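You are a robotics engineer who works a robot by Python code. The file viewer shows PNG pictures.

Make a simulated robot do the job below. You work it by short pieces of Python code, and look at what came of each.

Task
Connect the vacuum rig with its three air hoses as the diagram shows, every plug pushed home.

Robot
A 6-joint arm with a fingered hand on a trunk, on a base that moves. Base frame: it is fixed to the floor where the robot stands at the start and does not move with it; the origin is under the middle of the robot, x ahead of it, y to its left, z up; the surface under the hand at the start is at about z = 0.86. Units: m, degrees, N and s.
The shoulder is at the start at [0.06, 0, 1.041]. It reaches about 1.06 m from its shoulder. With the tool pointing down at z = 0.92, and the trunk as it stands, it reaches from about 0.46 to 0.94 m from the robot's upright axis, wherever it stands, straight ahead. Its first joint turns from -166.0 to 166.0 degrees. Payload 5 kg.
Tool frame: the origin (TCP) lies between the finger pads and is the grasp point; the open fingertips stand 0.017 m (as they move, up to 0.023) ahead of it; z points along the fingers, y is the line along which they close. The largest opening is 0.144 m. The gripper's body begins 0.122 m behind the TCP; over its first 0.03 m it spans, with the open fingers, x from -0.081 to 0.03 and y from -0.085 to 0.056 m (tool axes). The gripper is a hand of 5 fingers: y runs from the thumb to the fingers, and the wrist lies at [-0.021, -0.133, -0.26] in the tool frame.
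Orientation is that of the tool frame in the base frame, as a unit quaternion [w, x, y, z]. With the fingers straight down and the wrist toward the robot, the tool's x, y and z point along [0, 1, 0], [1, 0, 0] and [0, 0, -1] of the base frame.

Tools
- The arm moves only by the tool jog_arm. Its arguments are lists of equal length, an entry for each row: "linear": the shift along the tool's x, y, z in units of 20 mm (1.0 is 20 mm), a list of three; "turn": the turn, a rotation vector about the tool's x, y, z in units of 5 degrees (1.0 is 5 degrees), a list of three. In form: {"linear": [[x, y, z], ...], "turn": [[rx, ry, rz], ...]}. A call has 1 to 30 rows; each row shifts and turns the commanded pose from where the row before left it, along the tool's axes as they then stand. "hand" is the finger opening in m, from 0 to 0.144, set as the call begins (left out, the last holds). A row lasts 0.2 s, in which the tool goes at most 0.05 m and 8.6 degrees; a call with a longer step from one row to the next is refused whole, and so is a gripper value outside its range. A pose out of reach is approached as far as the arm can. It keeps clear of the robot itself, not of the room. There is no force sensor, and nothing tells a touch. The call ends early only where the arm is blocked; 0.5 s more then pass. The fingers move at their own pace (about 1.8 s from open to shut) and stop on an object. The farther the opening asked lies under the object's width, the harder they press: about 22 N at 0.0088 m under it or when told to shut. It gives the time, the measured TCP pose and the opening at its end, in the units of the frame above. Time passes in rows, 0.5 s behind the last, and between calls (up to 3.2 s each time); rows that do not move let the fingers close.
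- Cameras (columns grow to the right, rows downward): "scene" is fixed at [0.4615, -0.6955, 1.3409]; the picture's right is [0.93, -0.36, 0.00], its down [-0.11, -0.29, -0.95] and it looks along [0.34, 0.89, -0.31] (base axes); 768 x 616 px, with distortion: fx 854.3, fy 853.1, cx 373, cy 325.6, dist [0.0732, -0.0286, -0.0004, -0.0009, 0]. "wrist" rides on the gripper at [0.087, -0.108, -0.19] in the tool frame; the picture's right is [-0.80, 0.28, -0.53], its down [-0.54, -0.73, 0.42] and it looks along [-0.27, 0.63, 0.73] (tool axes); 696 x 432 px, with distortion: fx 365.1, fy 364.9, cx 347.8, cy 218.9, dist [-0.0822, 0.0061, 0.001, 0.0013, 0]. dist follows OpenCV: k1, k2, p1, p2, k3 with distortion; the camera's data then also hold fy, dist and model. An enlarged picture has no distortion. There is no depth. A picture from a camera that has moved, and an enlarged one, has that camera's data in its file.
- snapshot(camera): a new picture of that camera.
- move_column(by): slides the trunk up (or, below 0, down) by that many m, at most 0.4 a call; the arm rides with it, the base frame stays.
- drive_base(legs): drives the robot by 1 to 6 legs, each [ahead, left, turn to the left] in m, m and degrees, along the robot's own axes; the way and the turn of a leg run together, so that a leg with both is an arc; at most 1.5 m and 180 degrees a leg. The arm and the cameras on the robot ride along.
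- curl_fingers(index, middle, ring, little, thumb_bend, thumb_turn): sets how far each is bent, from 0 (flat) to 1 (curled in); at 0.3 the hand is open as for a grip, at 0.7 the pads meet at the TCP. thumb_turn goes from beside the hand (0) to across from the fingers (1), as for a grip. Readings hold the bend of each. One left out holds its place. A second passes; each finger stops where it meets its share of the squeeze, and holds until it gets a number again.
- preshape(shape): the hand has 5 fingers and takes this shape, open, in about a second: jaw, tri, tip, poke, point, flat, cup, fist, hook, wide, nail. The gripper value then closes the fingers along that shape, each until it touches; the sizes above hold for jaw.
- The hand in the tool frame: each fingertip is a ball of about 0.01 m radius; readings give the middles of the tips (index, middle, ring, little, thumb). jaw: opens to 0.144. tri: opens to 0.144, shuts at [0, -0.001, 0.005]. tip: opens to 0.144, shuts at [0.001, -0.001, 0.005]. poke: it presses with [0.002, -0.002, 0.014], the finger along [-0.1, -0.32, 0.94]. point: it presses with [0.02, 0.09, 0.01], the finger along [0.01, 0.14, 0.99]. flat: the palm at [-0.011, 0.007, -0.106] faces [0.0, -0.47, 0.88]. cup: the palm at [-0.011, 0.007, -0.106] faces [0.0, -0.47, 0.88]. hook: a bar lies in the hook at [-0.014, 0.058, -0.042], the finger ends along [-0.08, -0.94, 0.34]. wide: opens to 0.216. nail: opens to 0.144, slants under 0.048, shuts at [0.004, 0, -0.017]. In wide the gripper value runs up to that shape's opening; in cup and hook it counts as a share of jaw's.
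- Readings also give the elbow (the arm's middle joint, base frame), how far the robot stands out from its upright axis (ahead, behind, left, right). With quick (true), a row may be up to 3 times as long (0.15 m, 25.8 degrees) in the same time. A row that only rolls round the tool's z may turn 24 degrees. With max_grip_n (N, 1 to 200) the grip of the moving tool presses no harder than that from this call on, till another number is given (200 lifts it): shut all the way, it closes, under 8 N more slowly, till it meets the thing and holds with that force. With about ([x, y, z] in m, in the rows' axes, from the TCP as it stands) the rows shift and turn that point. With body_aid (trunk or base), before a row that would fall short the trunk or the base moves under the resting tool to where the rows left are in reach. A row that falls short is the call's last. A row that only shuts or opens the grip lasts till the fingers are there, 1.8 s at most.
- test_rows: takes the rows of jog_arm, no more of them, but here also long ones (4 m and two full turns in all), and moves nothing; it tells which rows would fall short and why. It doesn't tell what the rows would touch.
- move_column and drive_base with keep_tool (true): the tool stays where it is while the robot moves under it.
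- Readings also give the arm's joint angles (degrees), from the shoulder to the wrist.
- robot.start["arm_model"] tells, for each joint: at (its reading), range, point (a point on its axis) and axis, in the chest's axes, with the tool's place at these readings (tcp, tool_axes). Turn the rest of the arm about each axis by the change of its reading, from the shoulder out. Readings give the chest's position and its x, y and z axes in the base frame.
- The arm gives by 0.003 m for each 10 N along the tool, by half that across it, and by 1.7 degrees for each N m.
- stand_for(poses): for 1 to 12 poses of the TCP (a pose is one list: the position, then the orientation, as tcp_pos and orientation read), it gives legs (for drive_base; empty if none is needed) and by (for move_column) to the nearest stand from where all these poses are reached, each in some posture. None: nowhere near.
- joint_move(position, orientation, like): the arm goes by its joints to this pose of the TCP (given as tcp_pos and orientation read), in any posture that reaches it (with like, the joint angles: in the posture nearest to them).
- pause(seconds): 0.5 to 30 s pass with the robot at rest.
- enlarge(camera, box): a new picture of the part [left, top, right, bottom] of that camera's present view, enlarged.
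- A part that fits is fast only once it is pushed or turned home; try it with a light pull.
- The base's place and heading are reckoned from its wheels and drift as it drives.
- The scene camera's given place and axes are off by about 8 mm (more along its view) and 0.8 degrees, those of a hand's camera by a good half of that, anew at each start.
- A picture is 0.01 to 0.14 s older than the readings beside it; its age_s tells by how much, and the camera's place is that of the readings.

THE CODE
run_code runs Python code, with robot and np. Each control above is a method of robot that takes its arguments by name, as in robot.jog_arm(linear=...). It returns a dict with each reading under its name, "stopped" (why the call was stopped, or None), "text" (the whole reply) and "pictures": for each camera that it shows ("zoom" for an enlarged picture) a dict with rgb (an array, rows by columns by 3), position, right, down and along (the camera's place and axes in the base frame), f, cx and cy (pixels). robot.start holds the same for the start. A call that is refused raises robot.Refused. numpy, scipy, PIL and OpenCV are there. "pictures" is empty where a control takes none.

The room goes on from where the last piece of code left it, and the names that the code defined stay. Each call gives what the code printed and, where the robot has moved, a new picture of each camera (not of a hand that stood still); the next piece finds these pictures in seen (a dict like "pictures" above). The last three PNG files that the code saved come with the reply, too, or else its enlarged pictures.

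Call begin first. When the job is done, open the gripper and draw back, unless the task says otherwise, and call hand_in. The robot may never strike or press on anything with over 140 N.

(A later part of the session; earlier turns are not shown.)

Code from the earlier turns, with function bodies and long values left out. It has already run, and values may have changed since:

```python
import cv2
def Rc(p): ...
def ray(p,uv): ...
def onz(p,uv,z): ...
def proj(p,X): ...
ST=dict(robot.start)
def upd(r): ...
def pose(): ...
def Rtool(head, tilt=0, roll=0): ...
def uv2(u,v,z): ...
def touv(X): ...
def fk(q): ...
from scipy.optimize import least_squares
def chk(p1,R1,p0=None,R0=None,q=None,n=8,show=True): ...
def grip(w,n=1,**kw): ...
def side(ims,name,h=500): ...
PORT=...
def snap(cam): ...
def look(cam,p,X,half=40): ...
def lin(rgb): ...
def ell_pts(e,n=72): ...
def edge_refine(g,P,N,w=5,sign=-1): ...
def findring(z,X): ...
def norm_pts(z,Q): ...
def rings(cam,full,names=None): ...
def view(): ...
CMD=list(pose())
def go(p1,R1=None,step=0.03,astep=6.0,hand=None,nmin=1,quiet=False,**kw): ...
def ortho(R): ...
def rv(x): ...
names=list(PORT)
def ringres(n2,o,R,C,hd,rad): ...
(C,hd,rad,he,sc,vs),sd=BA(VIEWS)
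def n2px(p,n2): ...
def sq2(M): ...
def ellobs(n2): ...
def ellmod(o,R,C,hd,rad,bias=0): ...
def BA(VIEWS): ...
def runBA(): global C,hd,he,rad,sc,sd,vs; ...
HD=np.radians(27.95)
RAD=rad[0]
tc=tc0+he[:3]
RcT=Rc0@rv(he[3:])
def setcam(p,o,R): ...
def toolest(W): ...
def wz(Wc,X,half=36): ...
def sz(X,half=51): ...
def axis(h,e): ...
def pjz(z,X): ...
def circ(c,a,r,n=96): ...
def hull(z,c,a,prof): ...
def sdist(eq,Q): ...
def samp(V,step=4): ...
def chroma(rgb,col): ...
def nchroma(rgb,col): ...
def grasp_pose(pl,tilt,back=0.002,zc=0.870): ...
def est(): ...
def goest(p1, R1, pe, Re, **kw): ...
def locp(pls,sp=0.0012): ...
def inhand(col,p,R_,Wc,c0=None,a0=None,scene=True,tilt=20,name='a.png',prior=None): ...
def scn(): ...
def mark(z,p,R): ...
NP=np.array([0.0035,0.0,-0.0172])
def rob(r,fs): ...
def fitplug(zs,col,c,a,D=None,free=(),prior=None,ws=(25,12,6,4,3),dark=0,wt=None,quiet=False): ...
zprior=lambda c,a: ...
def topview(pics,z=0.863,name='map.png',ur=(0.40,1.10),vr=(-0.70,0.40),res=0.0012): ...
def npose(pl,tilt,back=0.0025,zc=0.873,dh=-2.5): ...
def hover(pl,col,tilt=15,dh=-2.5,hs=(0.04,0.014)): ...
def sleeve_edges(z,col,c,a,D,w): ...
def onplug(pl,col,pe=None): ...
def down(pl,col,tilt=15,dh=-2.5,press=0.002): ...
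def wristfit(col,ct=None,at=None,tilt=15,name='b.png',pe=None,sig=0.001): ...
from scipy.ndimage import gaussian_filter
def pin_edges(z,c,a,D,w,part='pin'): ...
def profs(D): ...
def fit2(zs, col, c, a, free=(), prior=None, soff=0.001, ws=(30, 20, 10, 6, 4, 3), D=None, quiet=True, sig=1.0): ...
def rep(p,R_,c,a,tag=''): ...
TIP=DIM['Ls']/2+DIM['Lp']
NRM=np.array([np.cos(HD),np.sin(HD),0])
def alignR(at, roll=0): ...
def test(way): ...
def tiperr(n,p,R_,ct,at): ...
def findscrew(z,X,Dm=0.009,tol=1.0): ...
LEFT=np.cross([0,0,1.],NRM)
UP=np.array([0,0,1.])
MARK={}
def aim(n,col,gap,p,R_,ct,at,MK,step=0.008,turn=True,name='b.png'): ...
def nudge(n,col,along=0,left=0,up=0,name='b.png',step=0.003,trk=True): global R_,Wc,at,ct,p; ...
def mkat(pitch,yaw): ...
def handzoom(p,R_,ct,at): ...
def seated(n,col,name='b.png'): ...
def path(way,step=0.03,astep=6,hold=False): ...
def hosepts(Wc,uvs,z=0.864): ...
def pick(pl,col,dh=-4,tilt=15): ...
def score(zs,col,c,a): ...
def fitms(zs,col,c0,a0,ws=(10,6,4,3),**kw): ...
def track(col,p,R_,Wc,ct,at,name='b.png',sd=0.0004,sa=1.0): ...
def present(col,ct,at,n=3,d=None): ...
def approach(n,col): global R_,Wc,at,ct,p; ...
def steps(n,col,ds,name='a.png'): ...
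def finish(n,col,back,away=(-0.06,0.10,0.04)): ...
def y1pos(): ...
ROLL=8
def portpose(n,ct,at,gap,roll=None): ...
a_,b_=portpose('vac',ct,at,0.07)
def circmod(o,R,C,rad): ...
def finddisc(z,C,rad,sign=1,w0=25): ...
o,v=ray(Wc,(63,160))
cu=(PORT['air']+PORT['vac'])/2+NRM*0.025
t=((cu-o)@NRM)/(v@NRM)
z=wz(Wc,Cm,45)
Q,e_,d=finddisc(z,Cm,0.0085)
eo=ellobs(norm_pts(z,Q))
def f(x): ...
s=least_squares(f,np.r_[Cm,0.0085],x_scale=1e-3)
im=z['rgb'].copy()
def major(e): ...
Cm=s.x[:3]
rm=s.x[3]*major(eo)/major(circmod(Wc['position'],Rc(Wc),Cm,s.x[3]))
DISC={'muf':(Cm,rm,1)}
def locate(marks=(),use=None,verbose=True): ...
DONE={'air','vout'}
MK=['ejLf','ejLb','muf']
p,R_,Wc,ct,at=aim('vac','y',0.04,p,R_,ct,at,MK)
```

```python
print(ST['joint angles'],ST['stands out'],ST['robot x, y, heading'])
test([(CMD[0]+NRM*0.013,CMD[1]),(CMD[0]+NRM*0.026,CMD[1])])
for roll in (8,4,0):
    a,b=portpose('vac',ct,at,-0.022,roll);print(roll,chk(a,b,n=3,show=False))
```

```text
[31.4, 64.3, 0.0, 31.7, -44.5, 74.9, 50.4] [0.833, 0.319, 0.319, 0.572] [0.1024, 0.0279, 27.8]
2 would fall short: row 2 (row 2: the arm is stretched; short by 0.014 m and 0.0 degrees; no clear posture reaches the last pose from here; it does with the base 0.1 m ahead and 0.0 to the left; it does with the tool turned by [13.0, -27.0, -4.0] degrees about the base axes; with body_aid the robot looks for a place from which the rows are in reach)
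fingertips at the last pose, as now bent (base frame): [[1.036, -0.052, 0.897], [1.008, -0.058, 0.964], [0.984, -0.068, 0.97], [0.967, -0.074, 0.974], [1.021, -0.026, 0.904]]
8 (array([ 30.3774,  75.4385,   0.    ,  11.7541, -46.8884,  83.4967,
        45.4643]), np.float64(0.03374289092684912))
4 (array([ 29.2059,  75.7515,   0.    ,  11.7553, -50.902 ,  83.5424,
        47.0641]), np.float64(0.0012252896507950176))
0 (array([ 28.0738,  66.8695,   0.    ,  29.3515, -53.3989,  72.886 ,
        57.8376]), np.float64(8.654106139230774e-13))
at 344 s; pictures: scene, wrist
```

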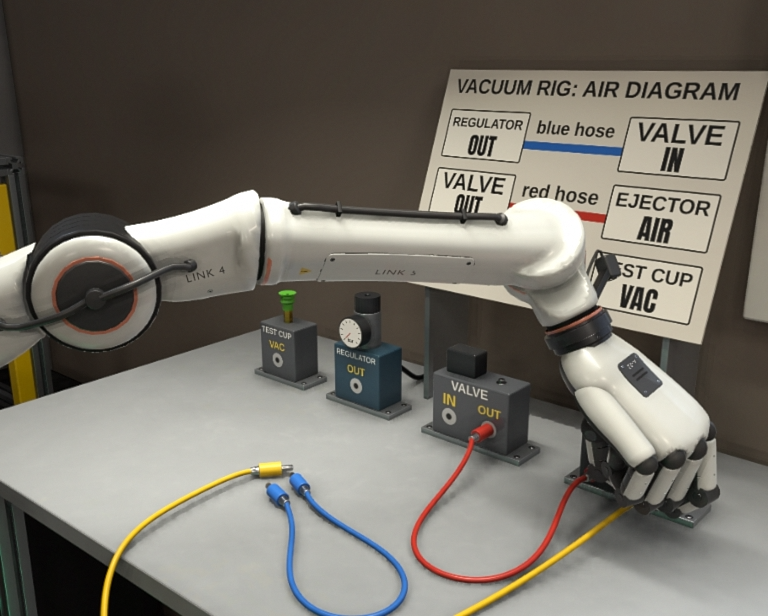

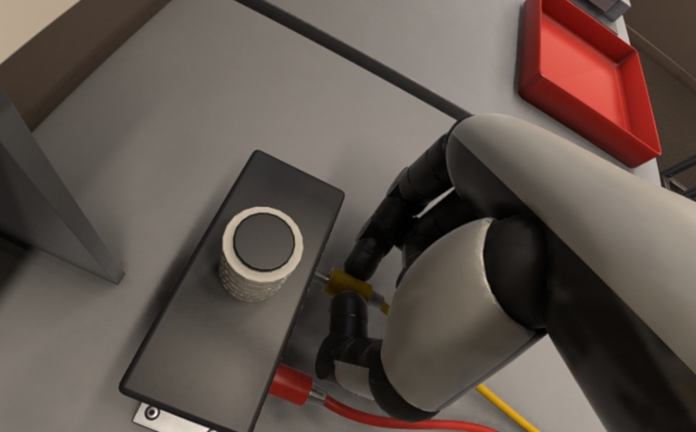

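```python
go(CMD[0]-NRM*0.07+UP*0.01,step=0.012)
p,R_,Wc=locate(MK);pb,Rb=p,R_
r=upd(robot.drive_base(legs=[[0.012,-0.07,0]],keep_tool=True));print(r['text'])
CMD[:]=list(pose())
upd(robot.pause(seconds=0.5))
p,R_,Wc=locate(MK)
print(touv(p-pb)*1000)
```

```text
go: uvz [ 0.7928 -0.5172  0.8945] err mm [ 1.  -1.3  0.5] deg [ 0.02 -0.08  0.16] w 0.0076 cz 1.0388
locate ['vac', 'ejLf', 'ejLb', 'muf'] uvz [ 0.7915 -0.5167  0.894 ] corr [-1.   0.5 -0.4] res 1.3 vs cmd [-0.2 -0.7  0. ]
t: 347.8
tcp_pos: [0.9419, -0.0833, 0.8936]
orientation: [-0.087, 0.971, 0.212, 0.067]
gripper_width: 0.008
shape: nail
bend: [0.74, 1.0, 1.0, 1.0, 0.52, 1.0]
fingertips: [[0.004, 0.0133, -0.0143], [-0.0118, -0.0031, -0.0843], [-0.0362, -0.0055, -0.0938], [-0.0525, -0.0078, -0.1013], [0.0026, -0.0183, -0.0183]]
joint angles: [29.9, 38.6, 0.0, 74.7, -44.3, 57.1, 67.0]
elbow: [0.4479, -0.0114, 1.2894]
trunk travel left (down, up): [-0.448, 0.142]
robot x, y, heading: [0.1421, -0.0289, 27.7]
stands out: [0.753, 0.319, 0.319, 0.501]
chest position: [0.1468, -0.0275, 1.0389]
chest axes: [[0.8861, 0.4635, -0.0013], [-0.4635, 0.8861, 0.0006], [0.0014, 0.0001, 1.0]]
locate ['vac', 'ejLf', 'ejLb', 'muf'] uvz [ 0.7911 -0.5163  0.8944] corr [-1.   0.3 -0.1] res 1.3 vs cmd [-1.4 -0.6  0.8]
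[-0.4032  0.3424  0.403 ]
at 348 s; pictures: scene, wrist, 887_zoom.png, 888_zoom.png, 889_zoom.png
```

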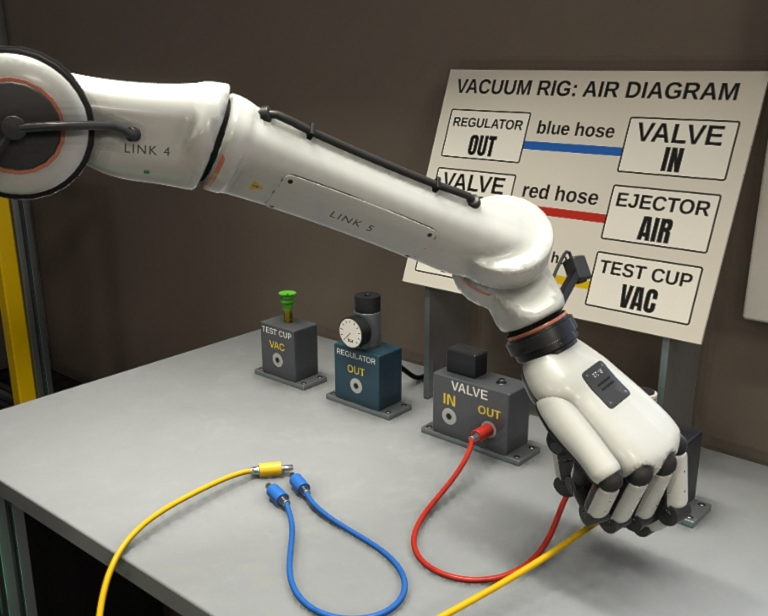

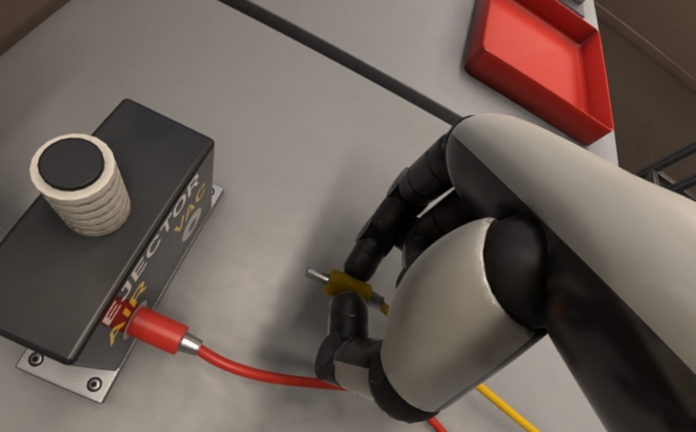

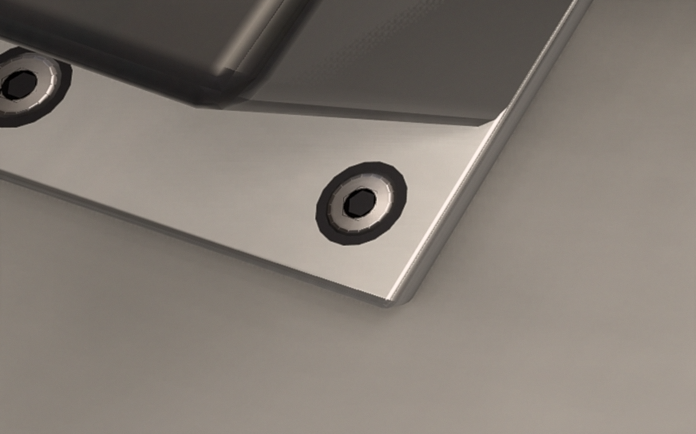

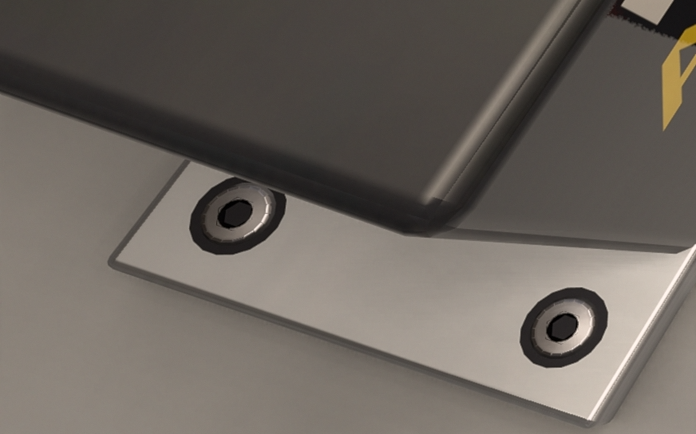

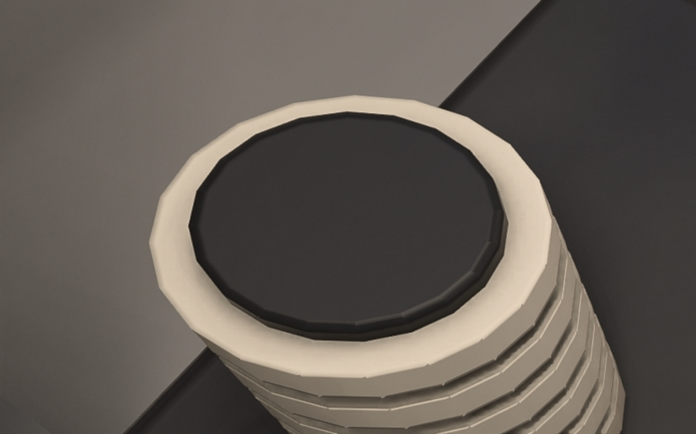

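```python
ct,at=track('y',p,R_,Wc,ct,at)
p,R_,Wc,ct,at=aim('vac','y',0.045,p,R_,ct,at,MK)
e=approach('vac','y');print(ST['joint angles'])
```

```text
track in tool [  5.43  -2.32 -11.47] pitch 10.2 yaw -3.0 tip [31.82 -3.73 -6.7 ]
locate ['ejLf', 'ejLb', 'muf'] uvz [ 0.817  -0.5168  0.8849] corr [-1.4  0.5  0.4] res 1.8 vs cmd [-1.3  0.   0.7]
track in tool [  5.47  -2.37 -11.48] pitch 10.1 yaw -2.9 tip [31.87 -3.72 -6.77]
tip rel port: along -46.3 left 0.18 up 0.78 mm; yaw 0.2 pitch 0.1
locate ['ejLb', 'muf'] uvz [ 0.8448 -0.5175  0.8851] corr [-1.5 -0.1  0.8] res 1.8 vs cmd [ 1.6 -0.6  0.9]
track in tool [  5.53  -2.4  -11.53] pitch 10.0 yaw -3.0 tip [31.93 -3.8  -6.87]
tip rel port: along -18.4 left -0.60 up 1.07 mm; yaw -0.1 pitch 0.2
tip rel port: along -18.4 left -0.60 up 1.07 mm; yaw -0.1 pitch 0.2
locate ['ejLb', 'muf'] uvz [ 0.854  -0.5173  0.8838] corr [-0.5 -0.7  1.1] res 2.2 vs cmd [ 1.4 -0.8  0.4]
tip rel port: along -9.2 left -0.44 up -0.20 mm; yaw -0.2 pitch 0.1
locate ['ejLb'] uvz [ 0.8586 -0.5176  0.8842] corr [-0.8 -0.3 -0.1] res 0.8 vs cmd [ 1.8 -1.3  0.6]
tip rel port: along -4.6 left -0.67 up 0.15 mm; yaw -0.1 pitch 0.2
locate ['ejLb'] uvz [ 0.8612 -0.5168  0.8836] corr [-1.4 -0.3 -0.1] res 1.3 vs cmd [ 1.8 -1.   0.2]
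tip rel port: along -2.0 left 0.13 up -0.38 mm; yaw -0.1 pitch 0.2
[26.9, 51.0, 0.0, 55.2, -45.8, 66.2, 63.7]
at 356 s; pictures: scene, wrist, b.png, a.png
```

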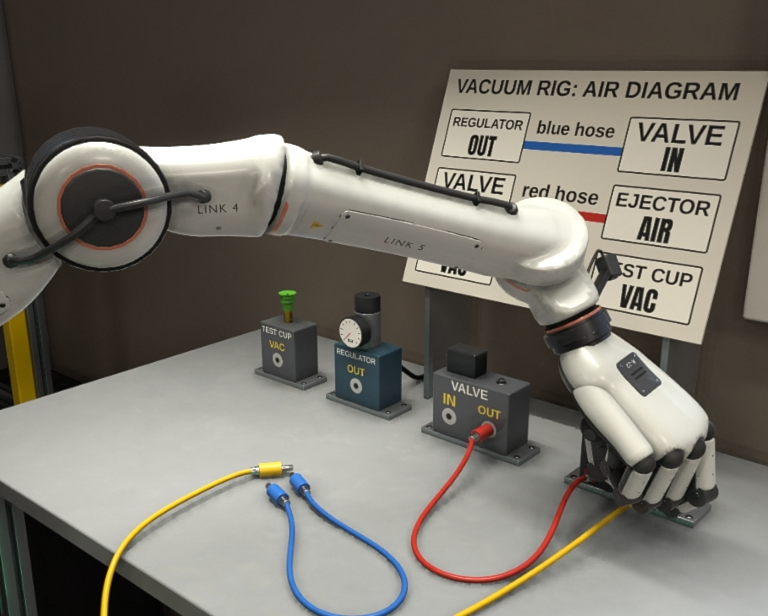

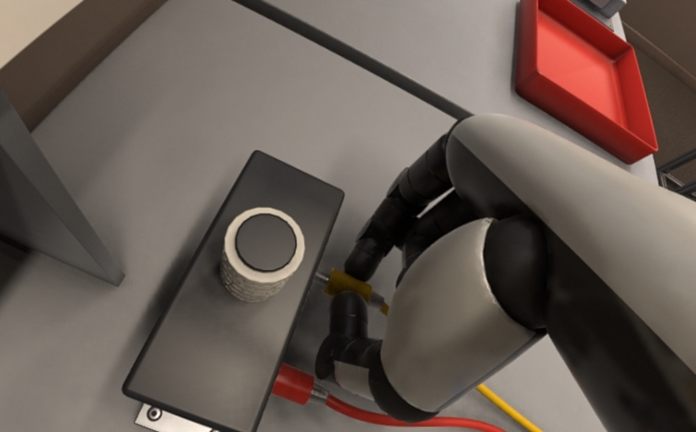

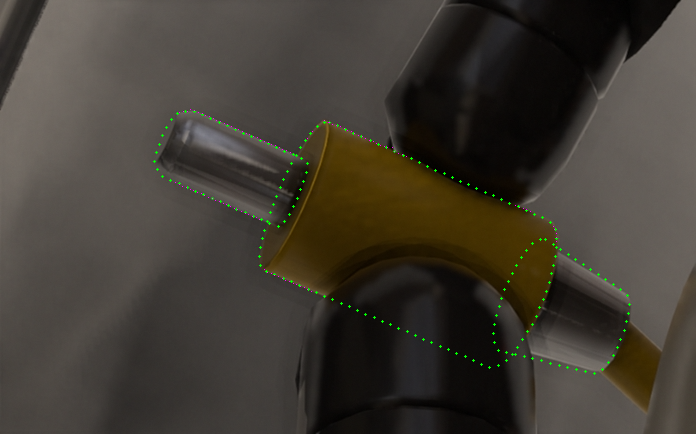

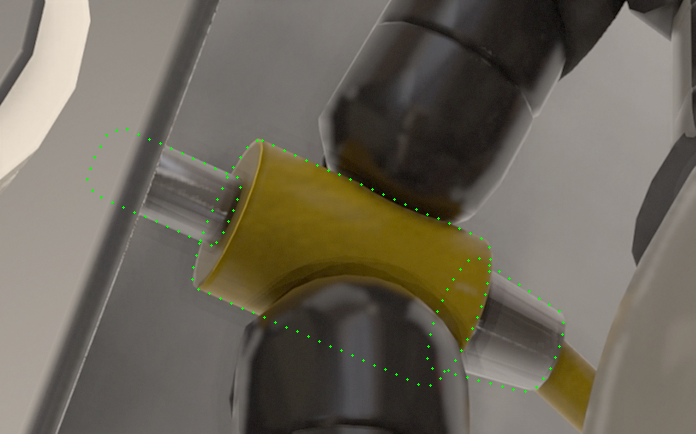

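```python
e=steps('vac','y',[(3,0,0.3),3,3])
```

```text
locate ['ejLb', 'muf'] uvz [ 0.8642 -0.5161  0.8852] corr [-1.3 -0.2 -0.3] res 1.3 vs cmd [ 1.8 -0.3  1.4]
tip rel port: along 1.0 left 0.84 up 1.11 mm; yaw -0.1 pitch 0.1
      0.008 [0.004, 0.0133, -0.0143] [0.0026, -0.0183, -0.0183]
locate ['ejLb', 'muf'] uvz [ 0.8667 -0.5162  0.8843] corr [-1.   0.   0.1] res 1.1 vs cmd [ 1.4 -0.5  0.5]
tip rel port: along 3.5 left 0.66 up 0.29 mm; yaw -0.2 pitch 0.2
      0.0074 [0.0043, 0.0126, -0.015] [0.0039, -0.0174, -0.0184]
locate ['ejLb', 'muf'] uvz [ 0.8691 -0.5169  0.8846] corr [-2.1 -0.4 -0.6] res 2.1 vs cmd [ 0.7 -1.1  0.9]
tip rel port: along 5.9 left 0.05 up 0.66 mm; yaw -0.1 pitch 0.3
      0.0071 [0.0053, 0.0129, -0.0161] [0.0036, -0.0176, -0.0183]
at 359 s; pictures: scene, wrist, a.png
```

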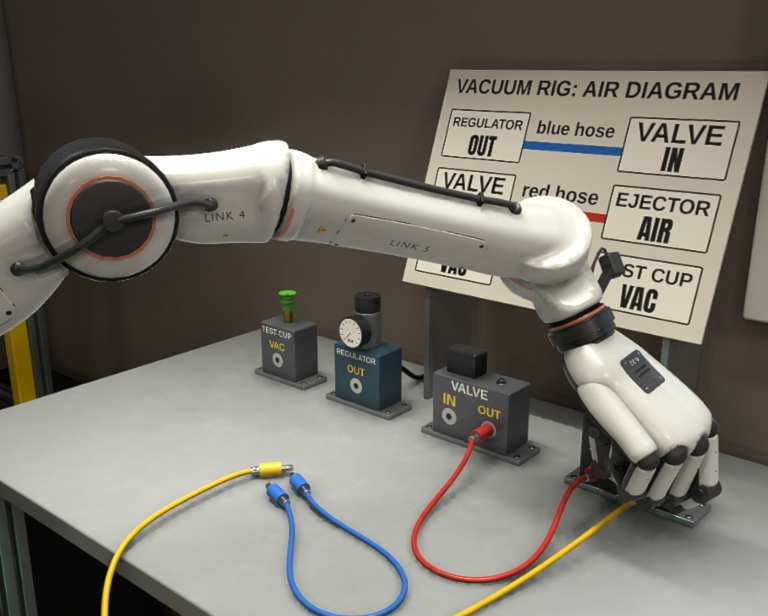

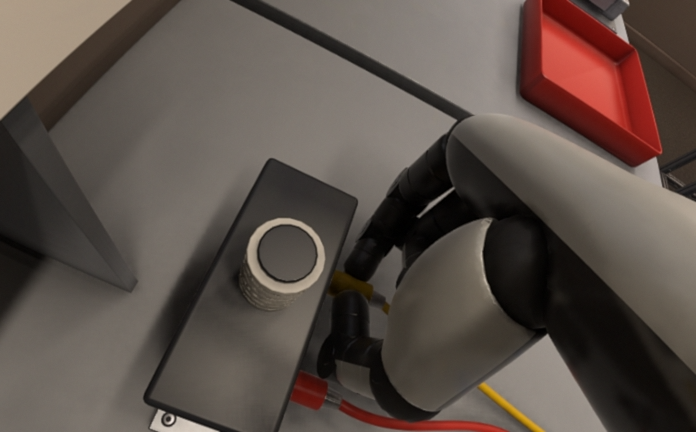

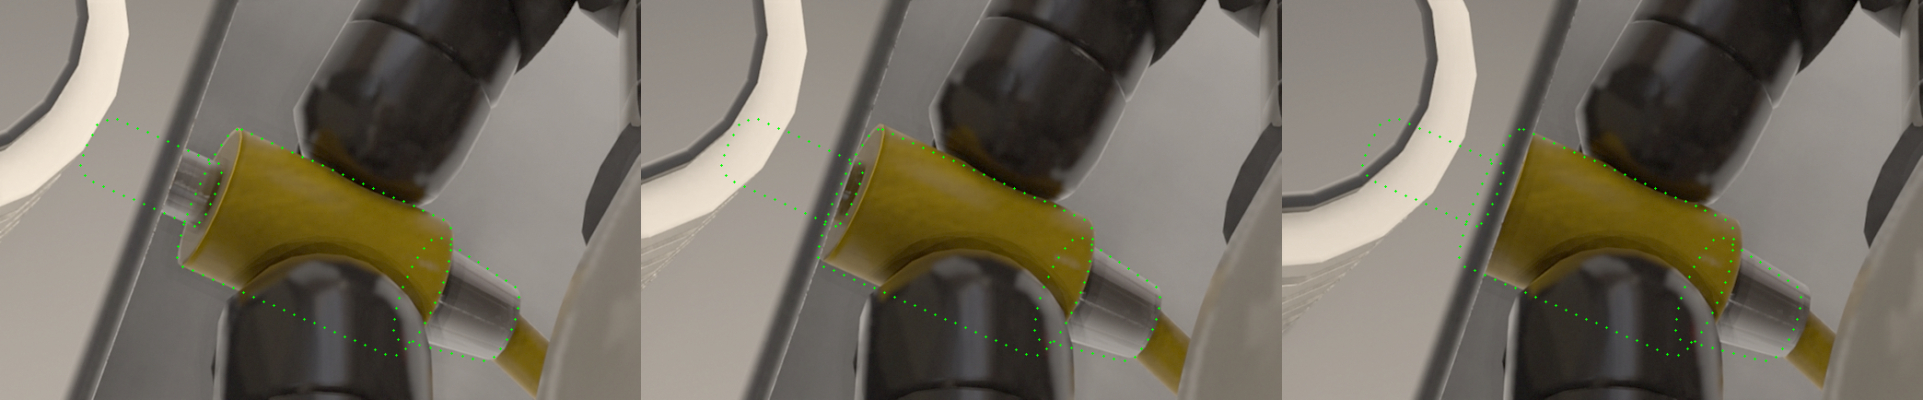

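```python
e=steps('vac','y',[3,3])
grip(0.0,n=3,max_grip_n=200)
e=steps('vac','y',[3,2,2])
```

```text
locate ['ejLb', 'muf'] uvz [ 0.8718 -0.5166  0.8834] corr [-0.2  0.5  0.2] res 0.5 vs cmd [ 0.4 -0.8 -0.3]
tip rel port: along 8.6 left 0.32 up -0.52 mm; yaw -0.2 pitch 0.3
      0.0071 [0.0053, 0.0129, -0.0161] [0.0036, -0.0176, -0.0183]
locate ['muf'] uvz [ 0.8738 -0.5175  0.8832] corr [-1.3 -0.4  0.1] res 1.2 vs cmd [-0.6 -1.7 -0.5]
tip rel port: along 10.6 left -0.57 up -0.70 mm; yaw -0.1 pitch 0.3
      0.0075 [0.0053, 0.0129, -0.0161] [0.0023, -0.0169, -0.0173]
grip 0.0068 [0.74, 1.0, 1.0, 1.0, 0.52, 1.0] [[0.0053, 0.0129, -0.0161], [-0.0118, -0.0031, -0.0843], [-0.0362, -0.0055, -0.0938], [-0.0525, -0.0078, -0.1013], [0.0018, -0.017, -0.0185]]
locate [] uvz [ 0.8787 -0.5162  0.8834] corr [0. 0. 0.] res 0.0 vs cmd [ 1.4 -0.5 -0.3]
tip rel port: along 15.5 left 0.53 up -0.49 mm; yaw -0.3 pitch 0.4
      0.0066 [0.0053, 0.0129, -0.0161] [0.003, -0.016, -0.0174]
locate [] uvz [ 0.8791 -0.5175  0.8828] corr [0. 0. 0.] res 0.0 vs cmd [-0.3 -1.7 -0.9]
tip rel port: along 15.8 left -0.59 up -1.15 mm; yaw -0.2 pitch 0.3
      0.0068 [0.0048, 0.0118, -0.0165] [0.003, -0.016, -0.0174]
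locate ['muf'] uvz [ 0.879  -0.5171  0.8843] corr [-0.5 -0.3  0.4] res 0.6 vs cmd [-2.3 -1.3  0.6]
tip rel port: along 15.8 left -0.29 up 0.37 mm; yaw -0.3 pitch 0.3
      0.0068 [0.0048, 0.0118, -0.0165] [0.003, -0.016, -0.0174]
at 366 s; pictures: scene, wrist, a.png
```

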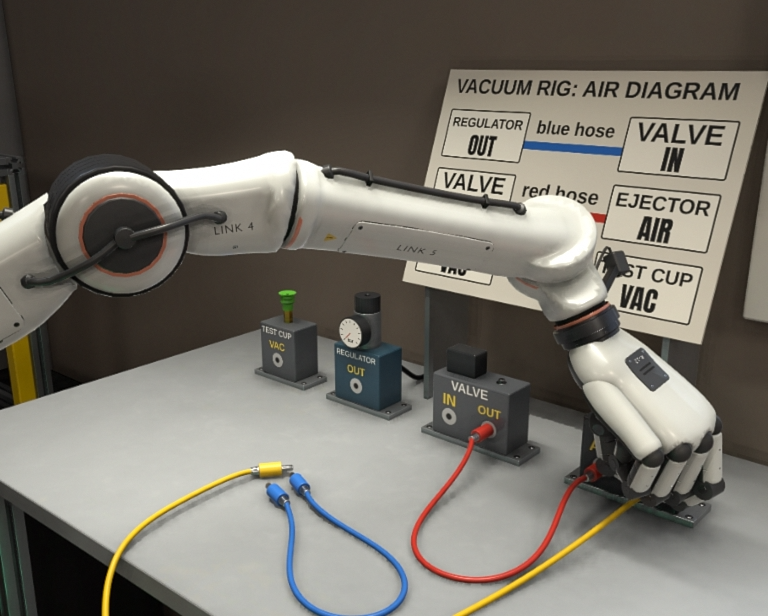

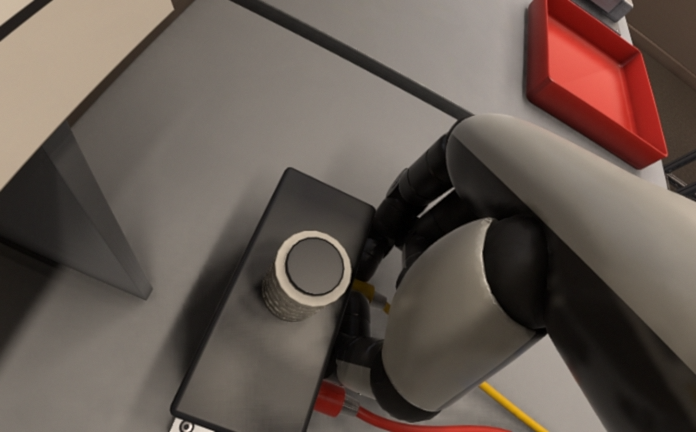

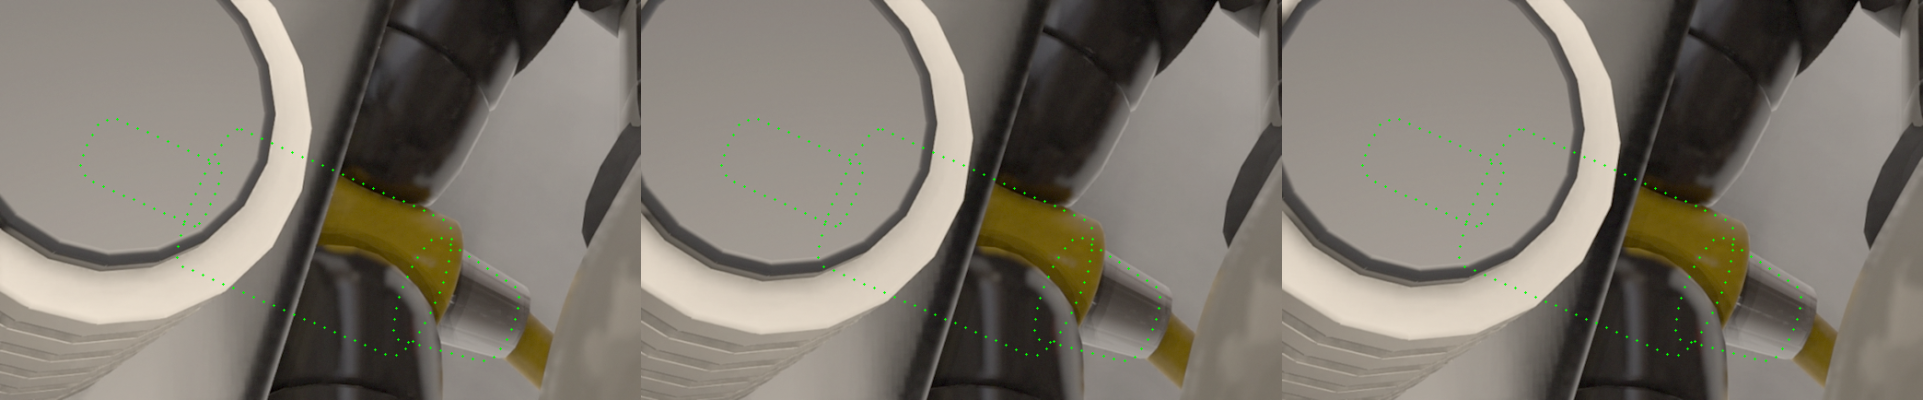

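```python
def finish(n,col,back,away=(-0.06,0.10,0.04),w=0.028):
    e=steps(n,col,[-back,-2.0,1.8])
    grip(w,n=3)
    go(CMD[0]+uv2(-0.006,0,0.006),step=0.004)
    go(CMD[0]+uv2(-0.025,0,0.06),step=0.012)
    go(CMD[0]+uv2(*away),step=0.02)
    DONE.add(n);seated(n,col)
finish('vac','y',5.5,away=(-0.10,0.18,0.06),w=0.022)
```

```text
locate [] uvz [ 0.8788 -0.5171  0.8837] corr [0. 0. 0.] res 0.0 vs cmd [ 2.9 -1.4 -0. ]
tip rel port: along 15.5 left -0.23 up -0.23 mm; yaw -0.1 pitch 0.3
      0.0068 [0.0048, 0.0118, -0.0165] [0.004, -0.0163, -0.0174]
locate ['muf'] uvz [ 0.8767 -0.5161  0.8841] corr [-0.4 -0.1  0.4] res 0.5 vs cmd [ 2.9 -0.3  0.4]
tip rel port: along 13.6 left 0.89 up 0.07 mm; yaw 0.0 pitch 0.1
      0.0068 [0.0048, 0.0118, -0.0165] [0.0051, -0.0164, -0.0183]
locate [] uvz [ 0.8775 -0.5163  0.884 ] corr [0. 0. 0.] res 0.0 vs cmd [ 1.8 -0.5  0.2]
tip rel port: along 14.3 left 0.67 up -0.03 mm; yaw -0.1 pitch 0.2
      0.007 [0.0042, 0.0131, -0.0155] [0.004, -0.017, -0.0178]
grip 0.0227 [0.72, 0.93, 0.95, 0.96, 0.49, 1.0] [[0.0049, 0.0222, -0.0156], [-0.0123, -0.0058, -0.067], [-0.0351, -0.0107, -0.0787], [-0.0512, -0.0113, -0.0881], [0.0032, -0.0231, -0.0177]]
go: uvz [ 0.8728 -0.5147  0.8897] err mm [ 3.2  1.  -0.1] deg [-0.01 -0.06 -0.2 ] w 0.0227 cz 1.0399
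go: uvz [ 0.8479 -0.5144  0.949 ] err mm [ 3.2  1.4 -0.8] deg [-0.01 -0.06 -0.2 ] w 0.0227 cz 1.0399
go: uvz [ 0.7476 -0.3362  1.0069] err mm [ 2.9 -0.5 -2.9] deg [ 0.   -0.05 -0.31] w 0.0227 cz 1.0391
vac gap to face 0.78 mm left 0.18 up 0.21
at 377 s; pictures: scene, wrist, a.png, b.png
```

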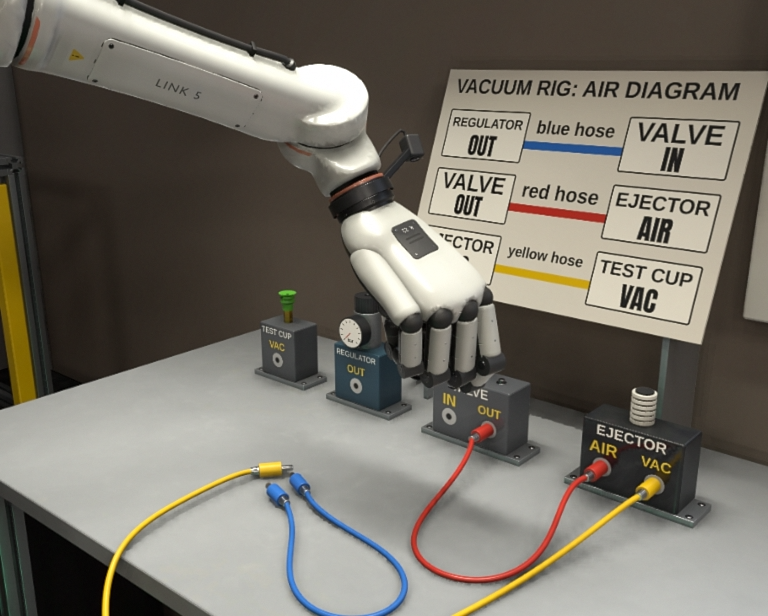

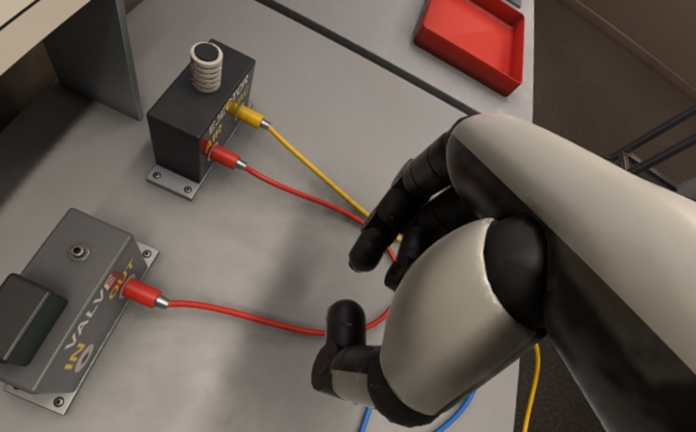

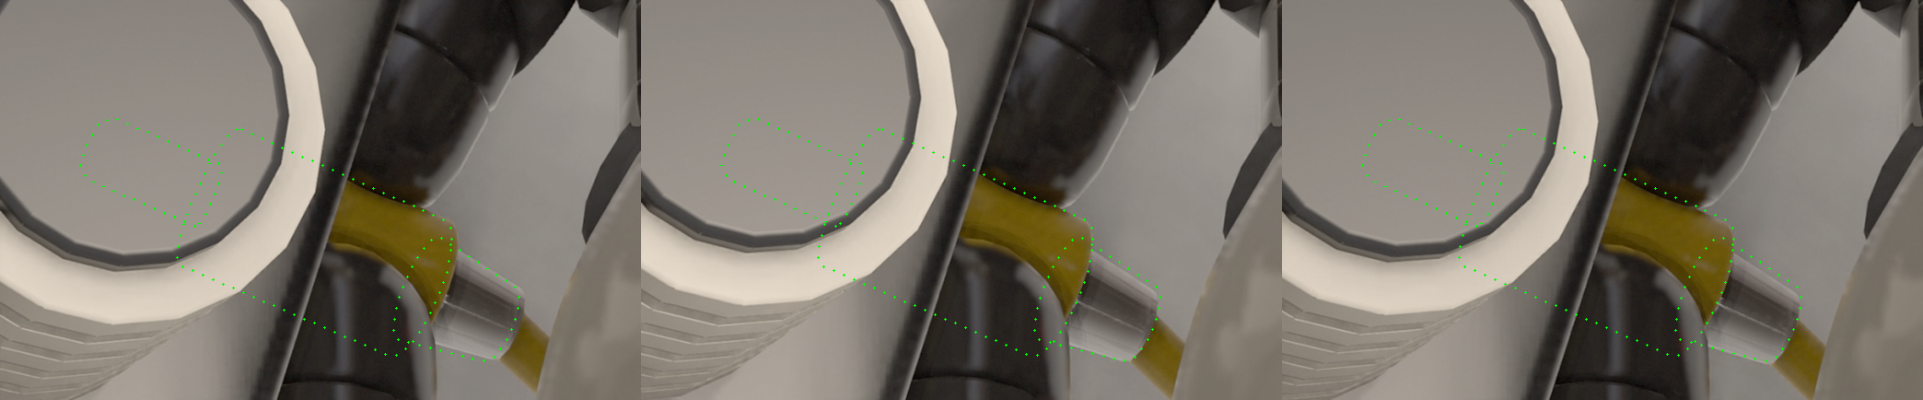

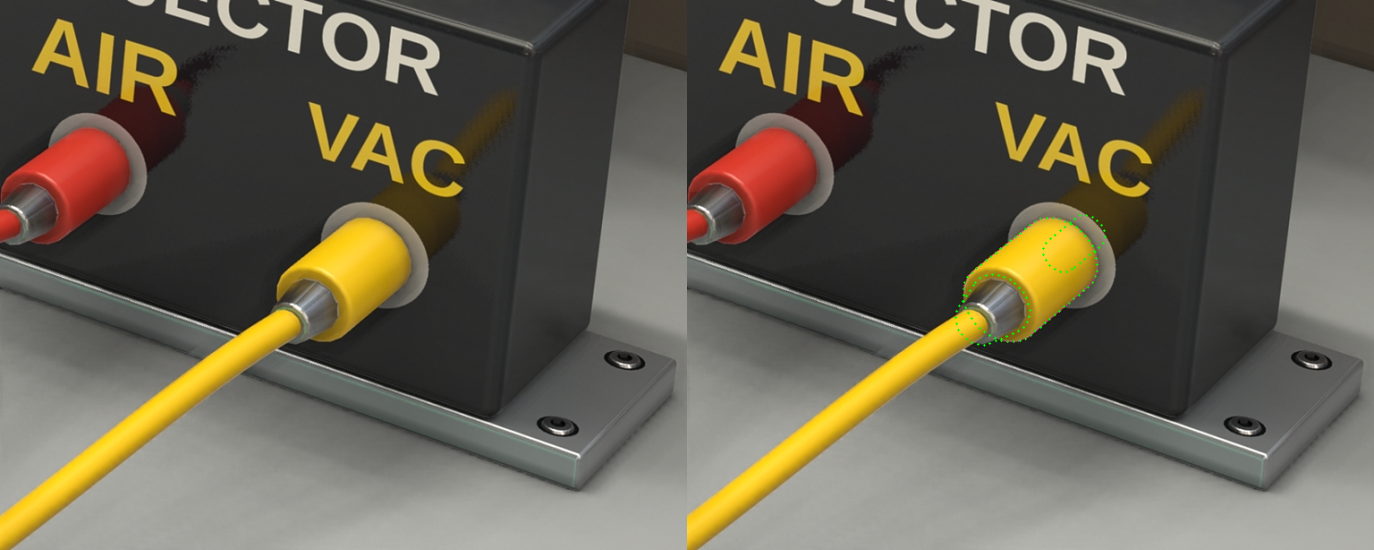

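```python
CMD[:]=list(pose())
path([(uv2(0.60,-0.13,0.94),Rtool(28,0))])
p,R_,Wc=locate(['vaLf','vaLb'])
topview([Wc,scn()],ur=(0.35,0.85),vr=(-0.5,0.1),res=0.0008)
```

```text
ik [-14.   2.   0. 121. -63.  85.  96.] 0.0
go: uvz [ 0.6003 -0.1305  0.9441] err mm [ 0.3 -0.5  4.1] deg [-0.17 -0.19  0.13] w 0.0227 cz 1.0387
locate ['vaLf'] uvz [ 0.6    -0.1296  0.9437] corr [ 0.   0.1 -0. ] res 0.1 vs cmd [-0.   0.4  3.7]
at 379 s; pictures: scene, wrist, map.png
```

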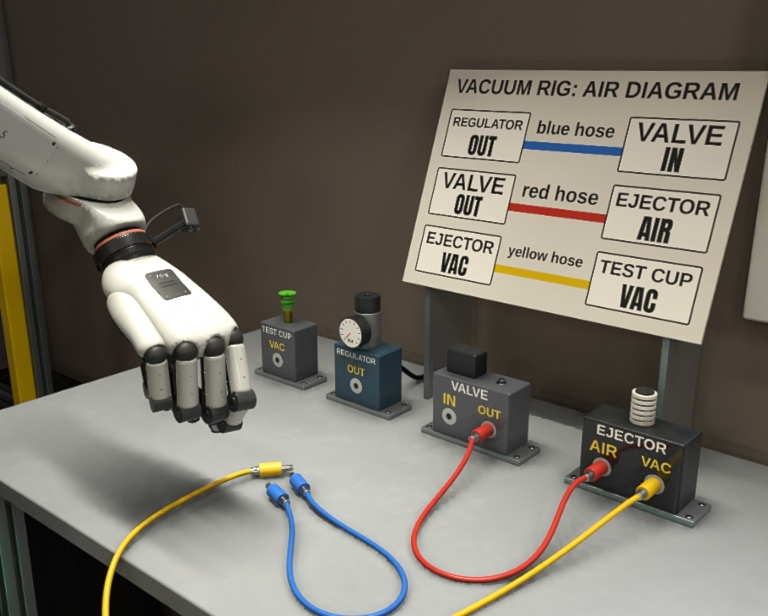

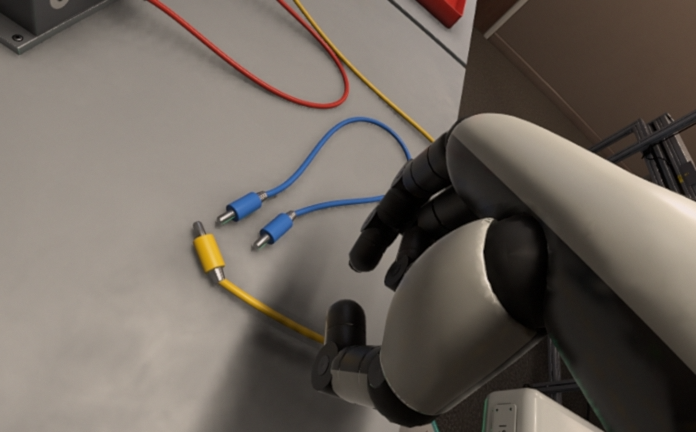

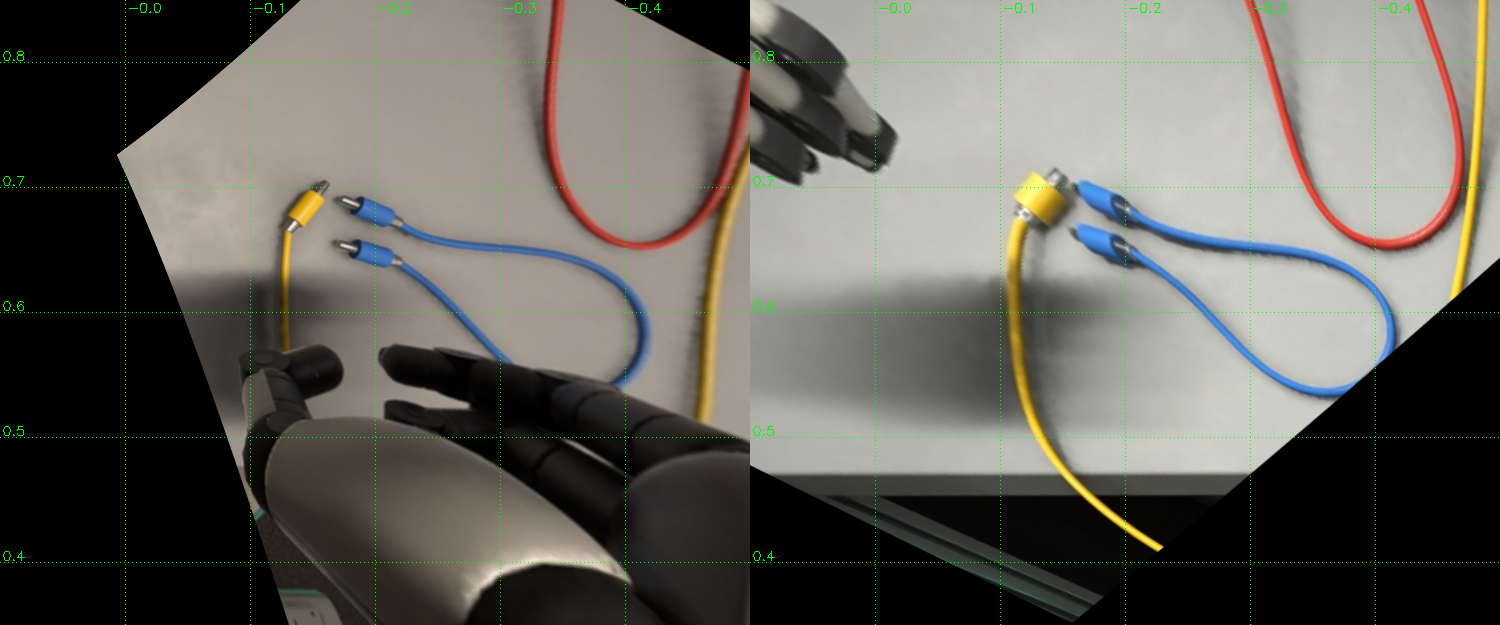

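```python
R=Rtool(28,0);g=uv2(0.60,-0.123,0.87)-R@NP;g[2]=0.8565
grip(0.028,n=2)
goest(g+[0,0,0.022],R,p,R_,step=0.015)
p,R_,Wc=est();goest(g,R,p,R_,step=0.005)
p,R_,Wc=est();A=[wz(Wc,p,50)['rgb']]
grip(0.0,n=3,max_grip_n=5)
p,R_,Wc=est();A.append(wz(Wc,p,50)['rgb']);side(A,'a.png',430)
go(CMD[0]+uv2(0.0,0.09,0.001),Rtool(34,0),step=0.008,astep=3)
p,R_,Wc=est()
topview([Wc,scn()],ur=(0.35,0.85),vr=(-0.4,0.2),res=0.0008)
```

```text
grip 0.0267 [0.71, 0.93, 0.95, 0.96, 0.48, 1.0] [[0.0031, 0.0238, -0.0158], [-0.0128, -0.0046, -0.0671], [-0.0351, -0.0107, -0.0787], [-0.0513, -0.0115, -0.0879], [0.0019, -0.0247, -0.018]]
go: uvz [ 0.5969 -0.1231  0.8757] err mm [ 0.4 -0.1 -2.8] deg [0.06 0.22 0.13] w 0.0275 cz 1.0387
go: uvz [ 0.596  -0.1229  0.8569] err mm [-0.5  0.1  0.4] deg [-0.33  0.08  0.02] w 0.0275 cz 1.0387
grip 0.0 [0.75, 0.97, 0.99, 1.0, 0.55, 1.0] [[0.0056, 0.0077, -0.0155], [-0.0119, -0.0053, -0.0767], [-0.0346, -0.0087, -0.0872], [-0.0505, -0.0096, -0.0944], [0.0037, -0.0151, -0.0174]]
go: uvz [ 0.5972 -0.0319  0.8579] err mm [0.7 1.1 0.4] deg [-0.04 -0.23 -0.03] w 0.0 cz 1.0387
at 388 s; pictures: scene, wrist, a.png, map.png
```

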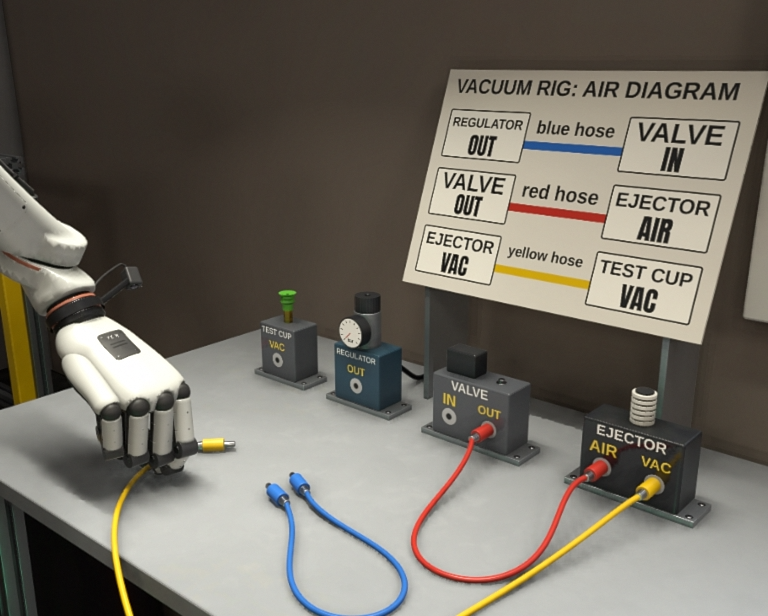

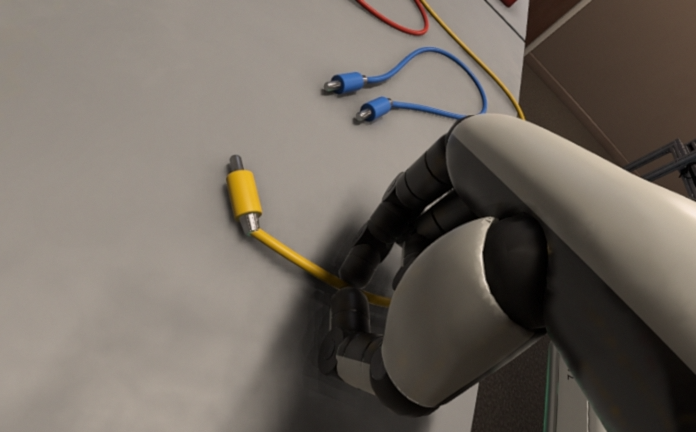

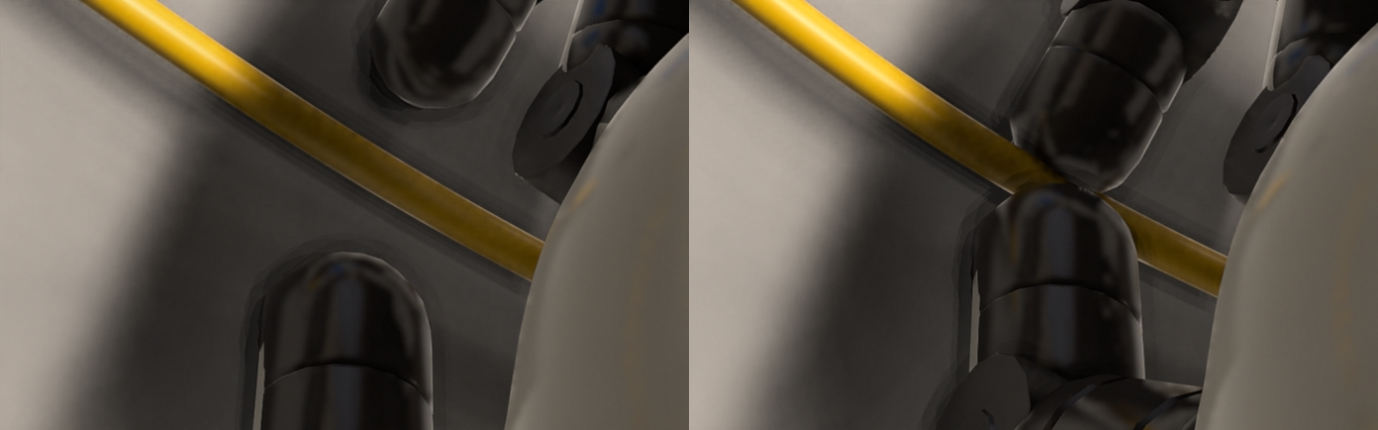

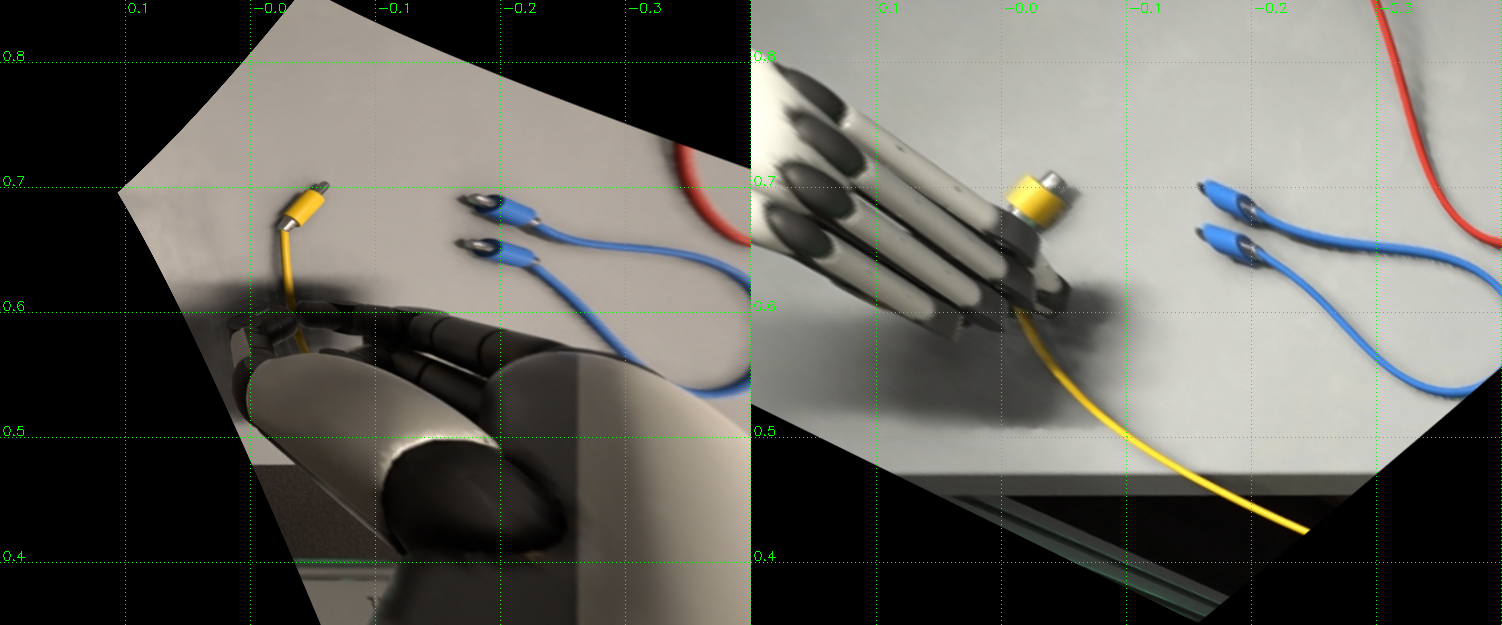

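```python
grip(0.027,n=3)
go(CMD[0]+[0,0,0.08],step=0.02)
p,R_,Wc=est()
def blob(pic,col,X,rad=60):
    im=pic['rgb'];m=(nchroma(im,col)>{'y':0.5,'b':0.3,'r':0.45}[col]).astype(np.uint8);dt=cv2.distanceTransform(m,cv2.DIST_L2,5)
    c=proj(pic,X)[0];yy,xx=np.mgrid[:m.shape[0],:m.shape[1]];dt[np.hypot(xx-c[0],yy-c[1])>rad]=0
    k=dt>0.8*dt.max();return np.array([xx[k].mean(),yy[k].mean()])
uv=blob(Wc,'y',uv2(0.683,-0.04,0.868));X=onz(Wc,uv,0.868);print(uv,touv(X))
c,a,E,ims=fitplug([wz(Wc,X),sz(X)],'y',X,axis(np.radians(-17),0),prior=zprior,ws=(30,20,10,6,4));y1=(c,a);side(ims,'b.png',434)
g,R=npose(y1,15,dh=-3)
CMD[:]=[p,R_]
if path([(g+[0,0,0.08],R)]):
    y1=hover(y1,'y',dh=-3)
```

```text
grip 0.027 [0.71, 0.93, 0.95, 0.96, 0.48, 1.0] [[0.0025, 0.0237, -0.015], [-0.0119, -0.006, -0.0671], [-0.035, -0.0096, -0.0795], [-0.0499, -0.0117, -0.0883], [0.0032, -0.0253, -0.0167]]
go: uvz [ 0.5963 -0.0344  0.9367] err mm [-0.2 -1.4 -0.8] deg [ 0.09 -0.13 -0.03] w 0.0273 cz 1.0387
[211.2419 244.8387] [ 0.6826 -0.0403  0.868 ]
plug uvz [ 0.6802 -0.0386  0.8678] head -15.4 elev 0.2 {} n [86, 75] medres 0.17
  ik [-22.  28.   0.  90. -63. 115. 130.] 0.0
go: uvz [ 0.6802 -0.0352  0.9366] err mm [0.7 2.  1.1] deg [-0.05  0.3  -0.21] w 0.0273 cz 1.0386
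plug uvz [ 0.6813 -0.0385  0.8688] head -15.0 elev 0.0 {} n [86] medres 0.27
  off [-1.6  0.1 40.3]
plug uvz [ 0.6808 -0.039   0.8687] head -15.1 elev 0.1 {} n [94] medres 0.23
  off [ 0.5 -1.5 13.9]
at 396 s; pictures: scene, wrist, b.png, a.png
```

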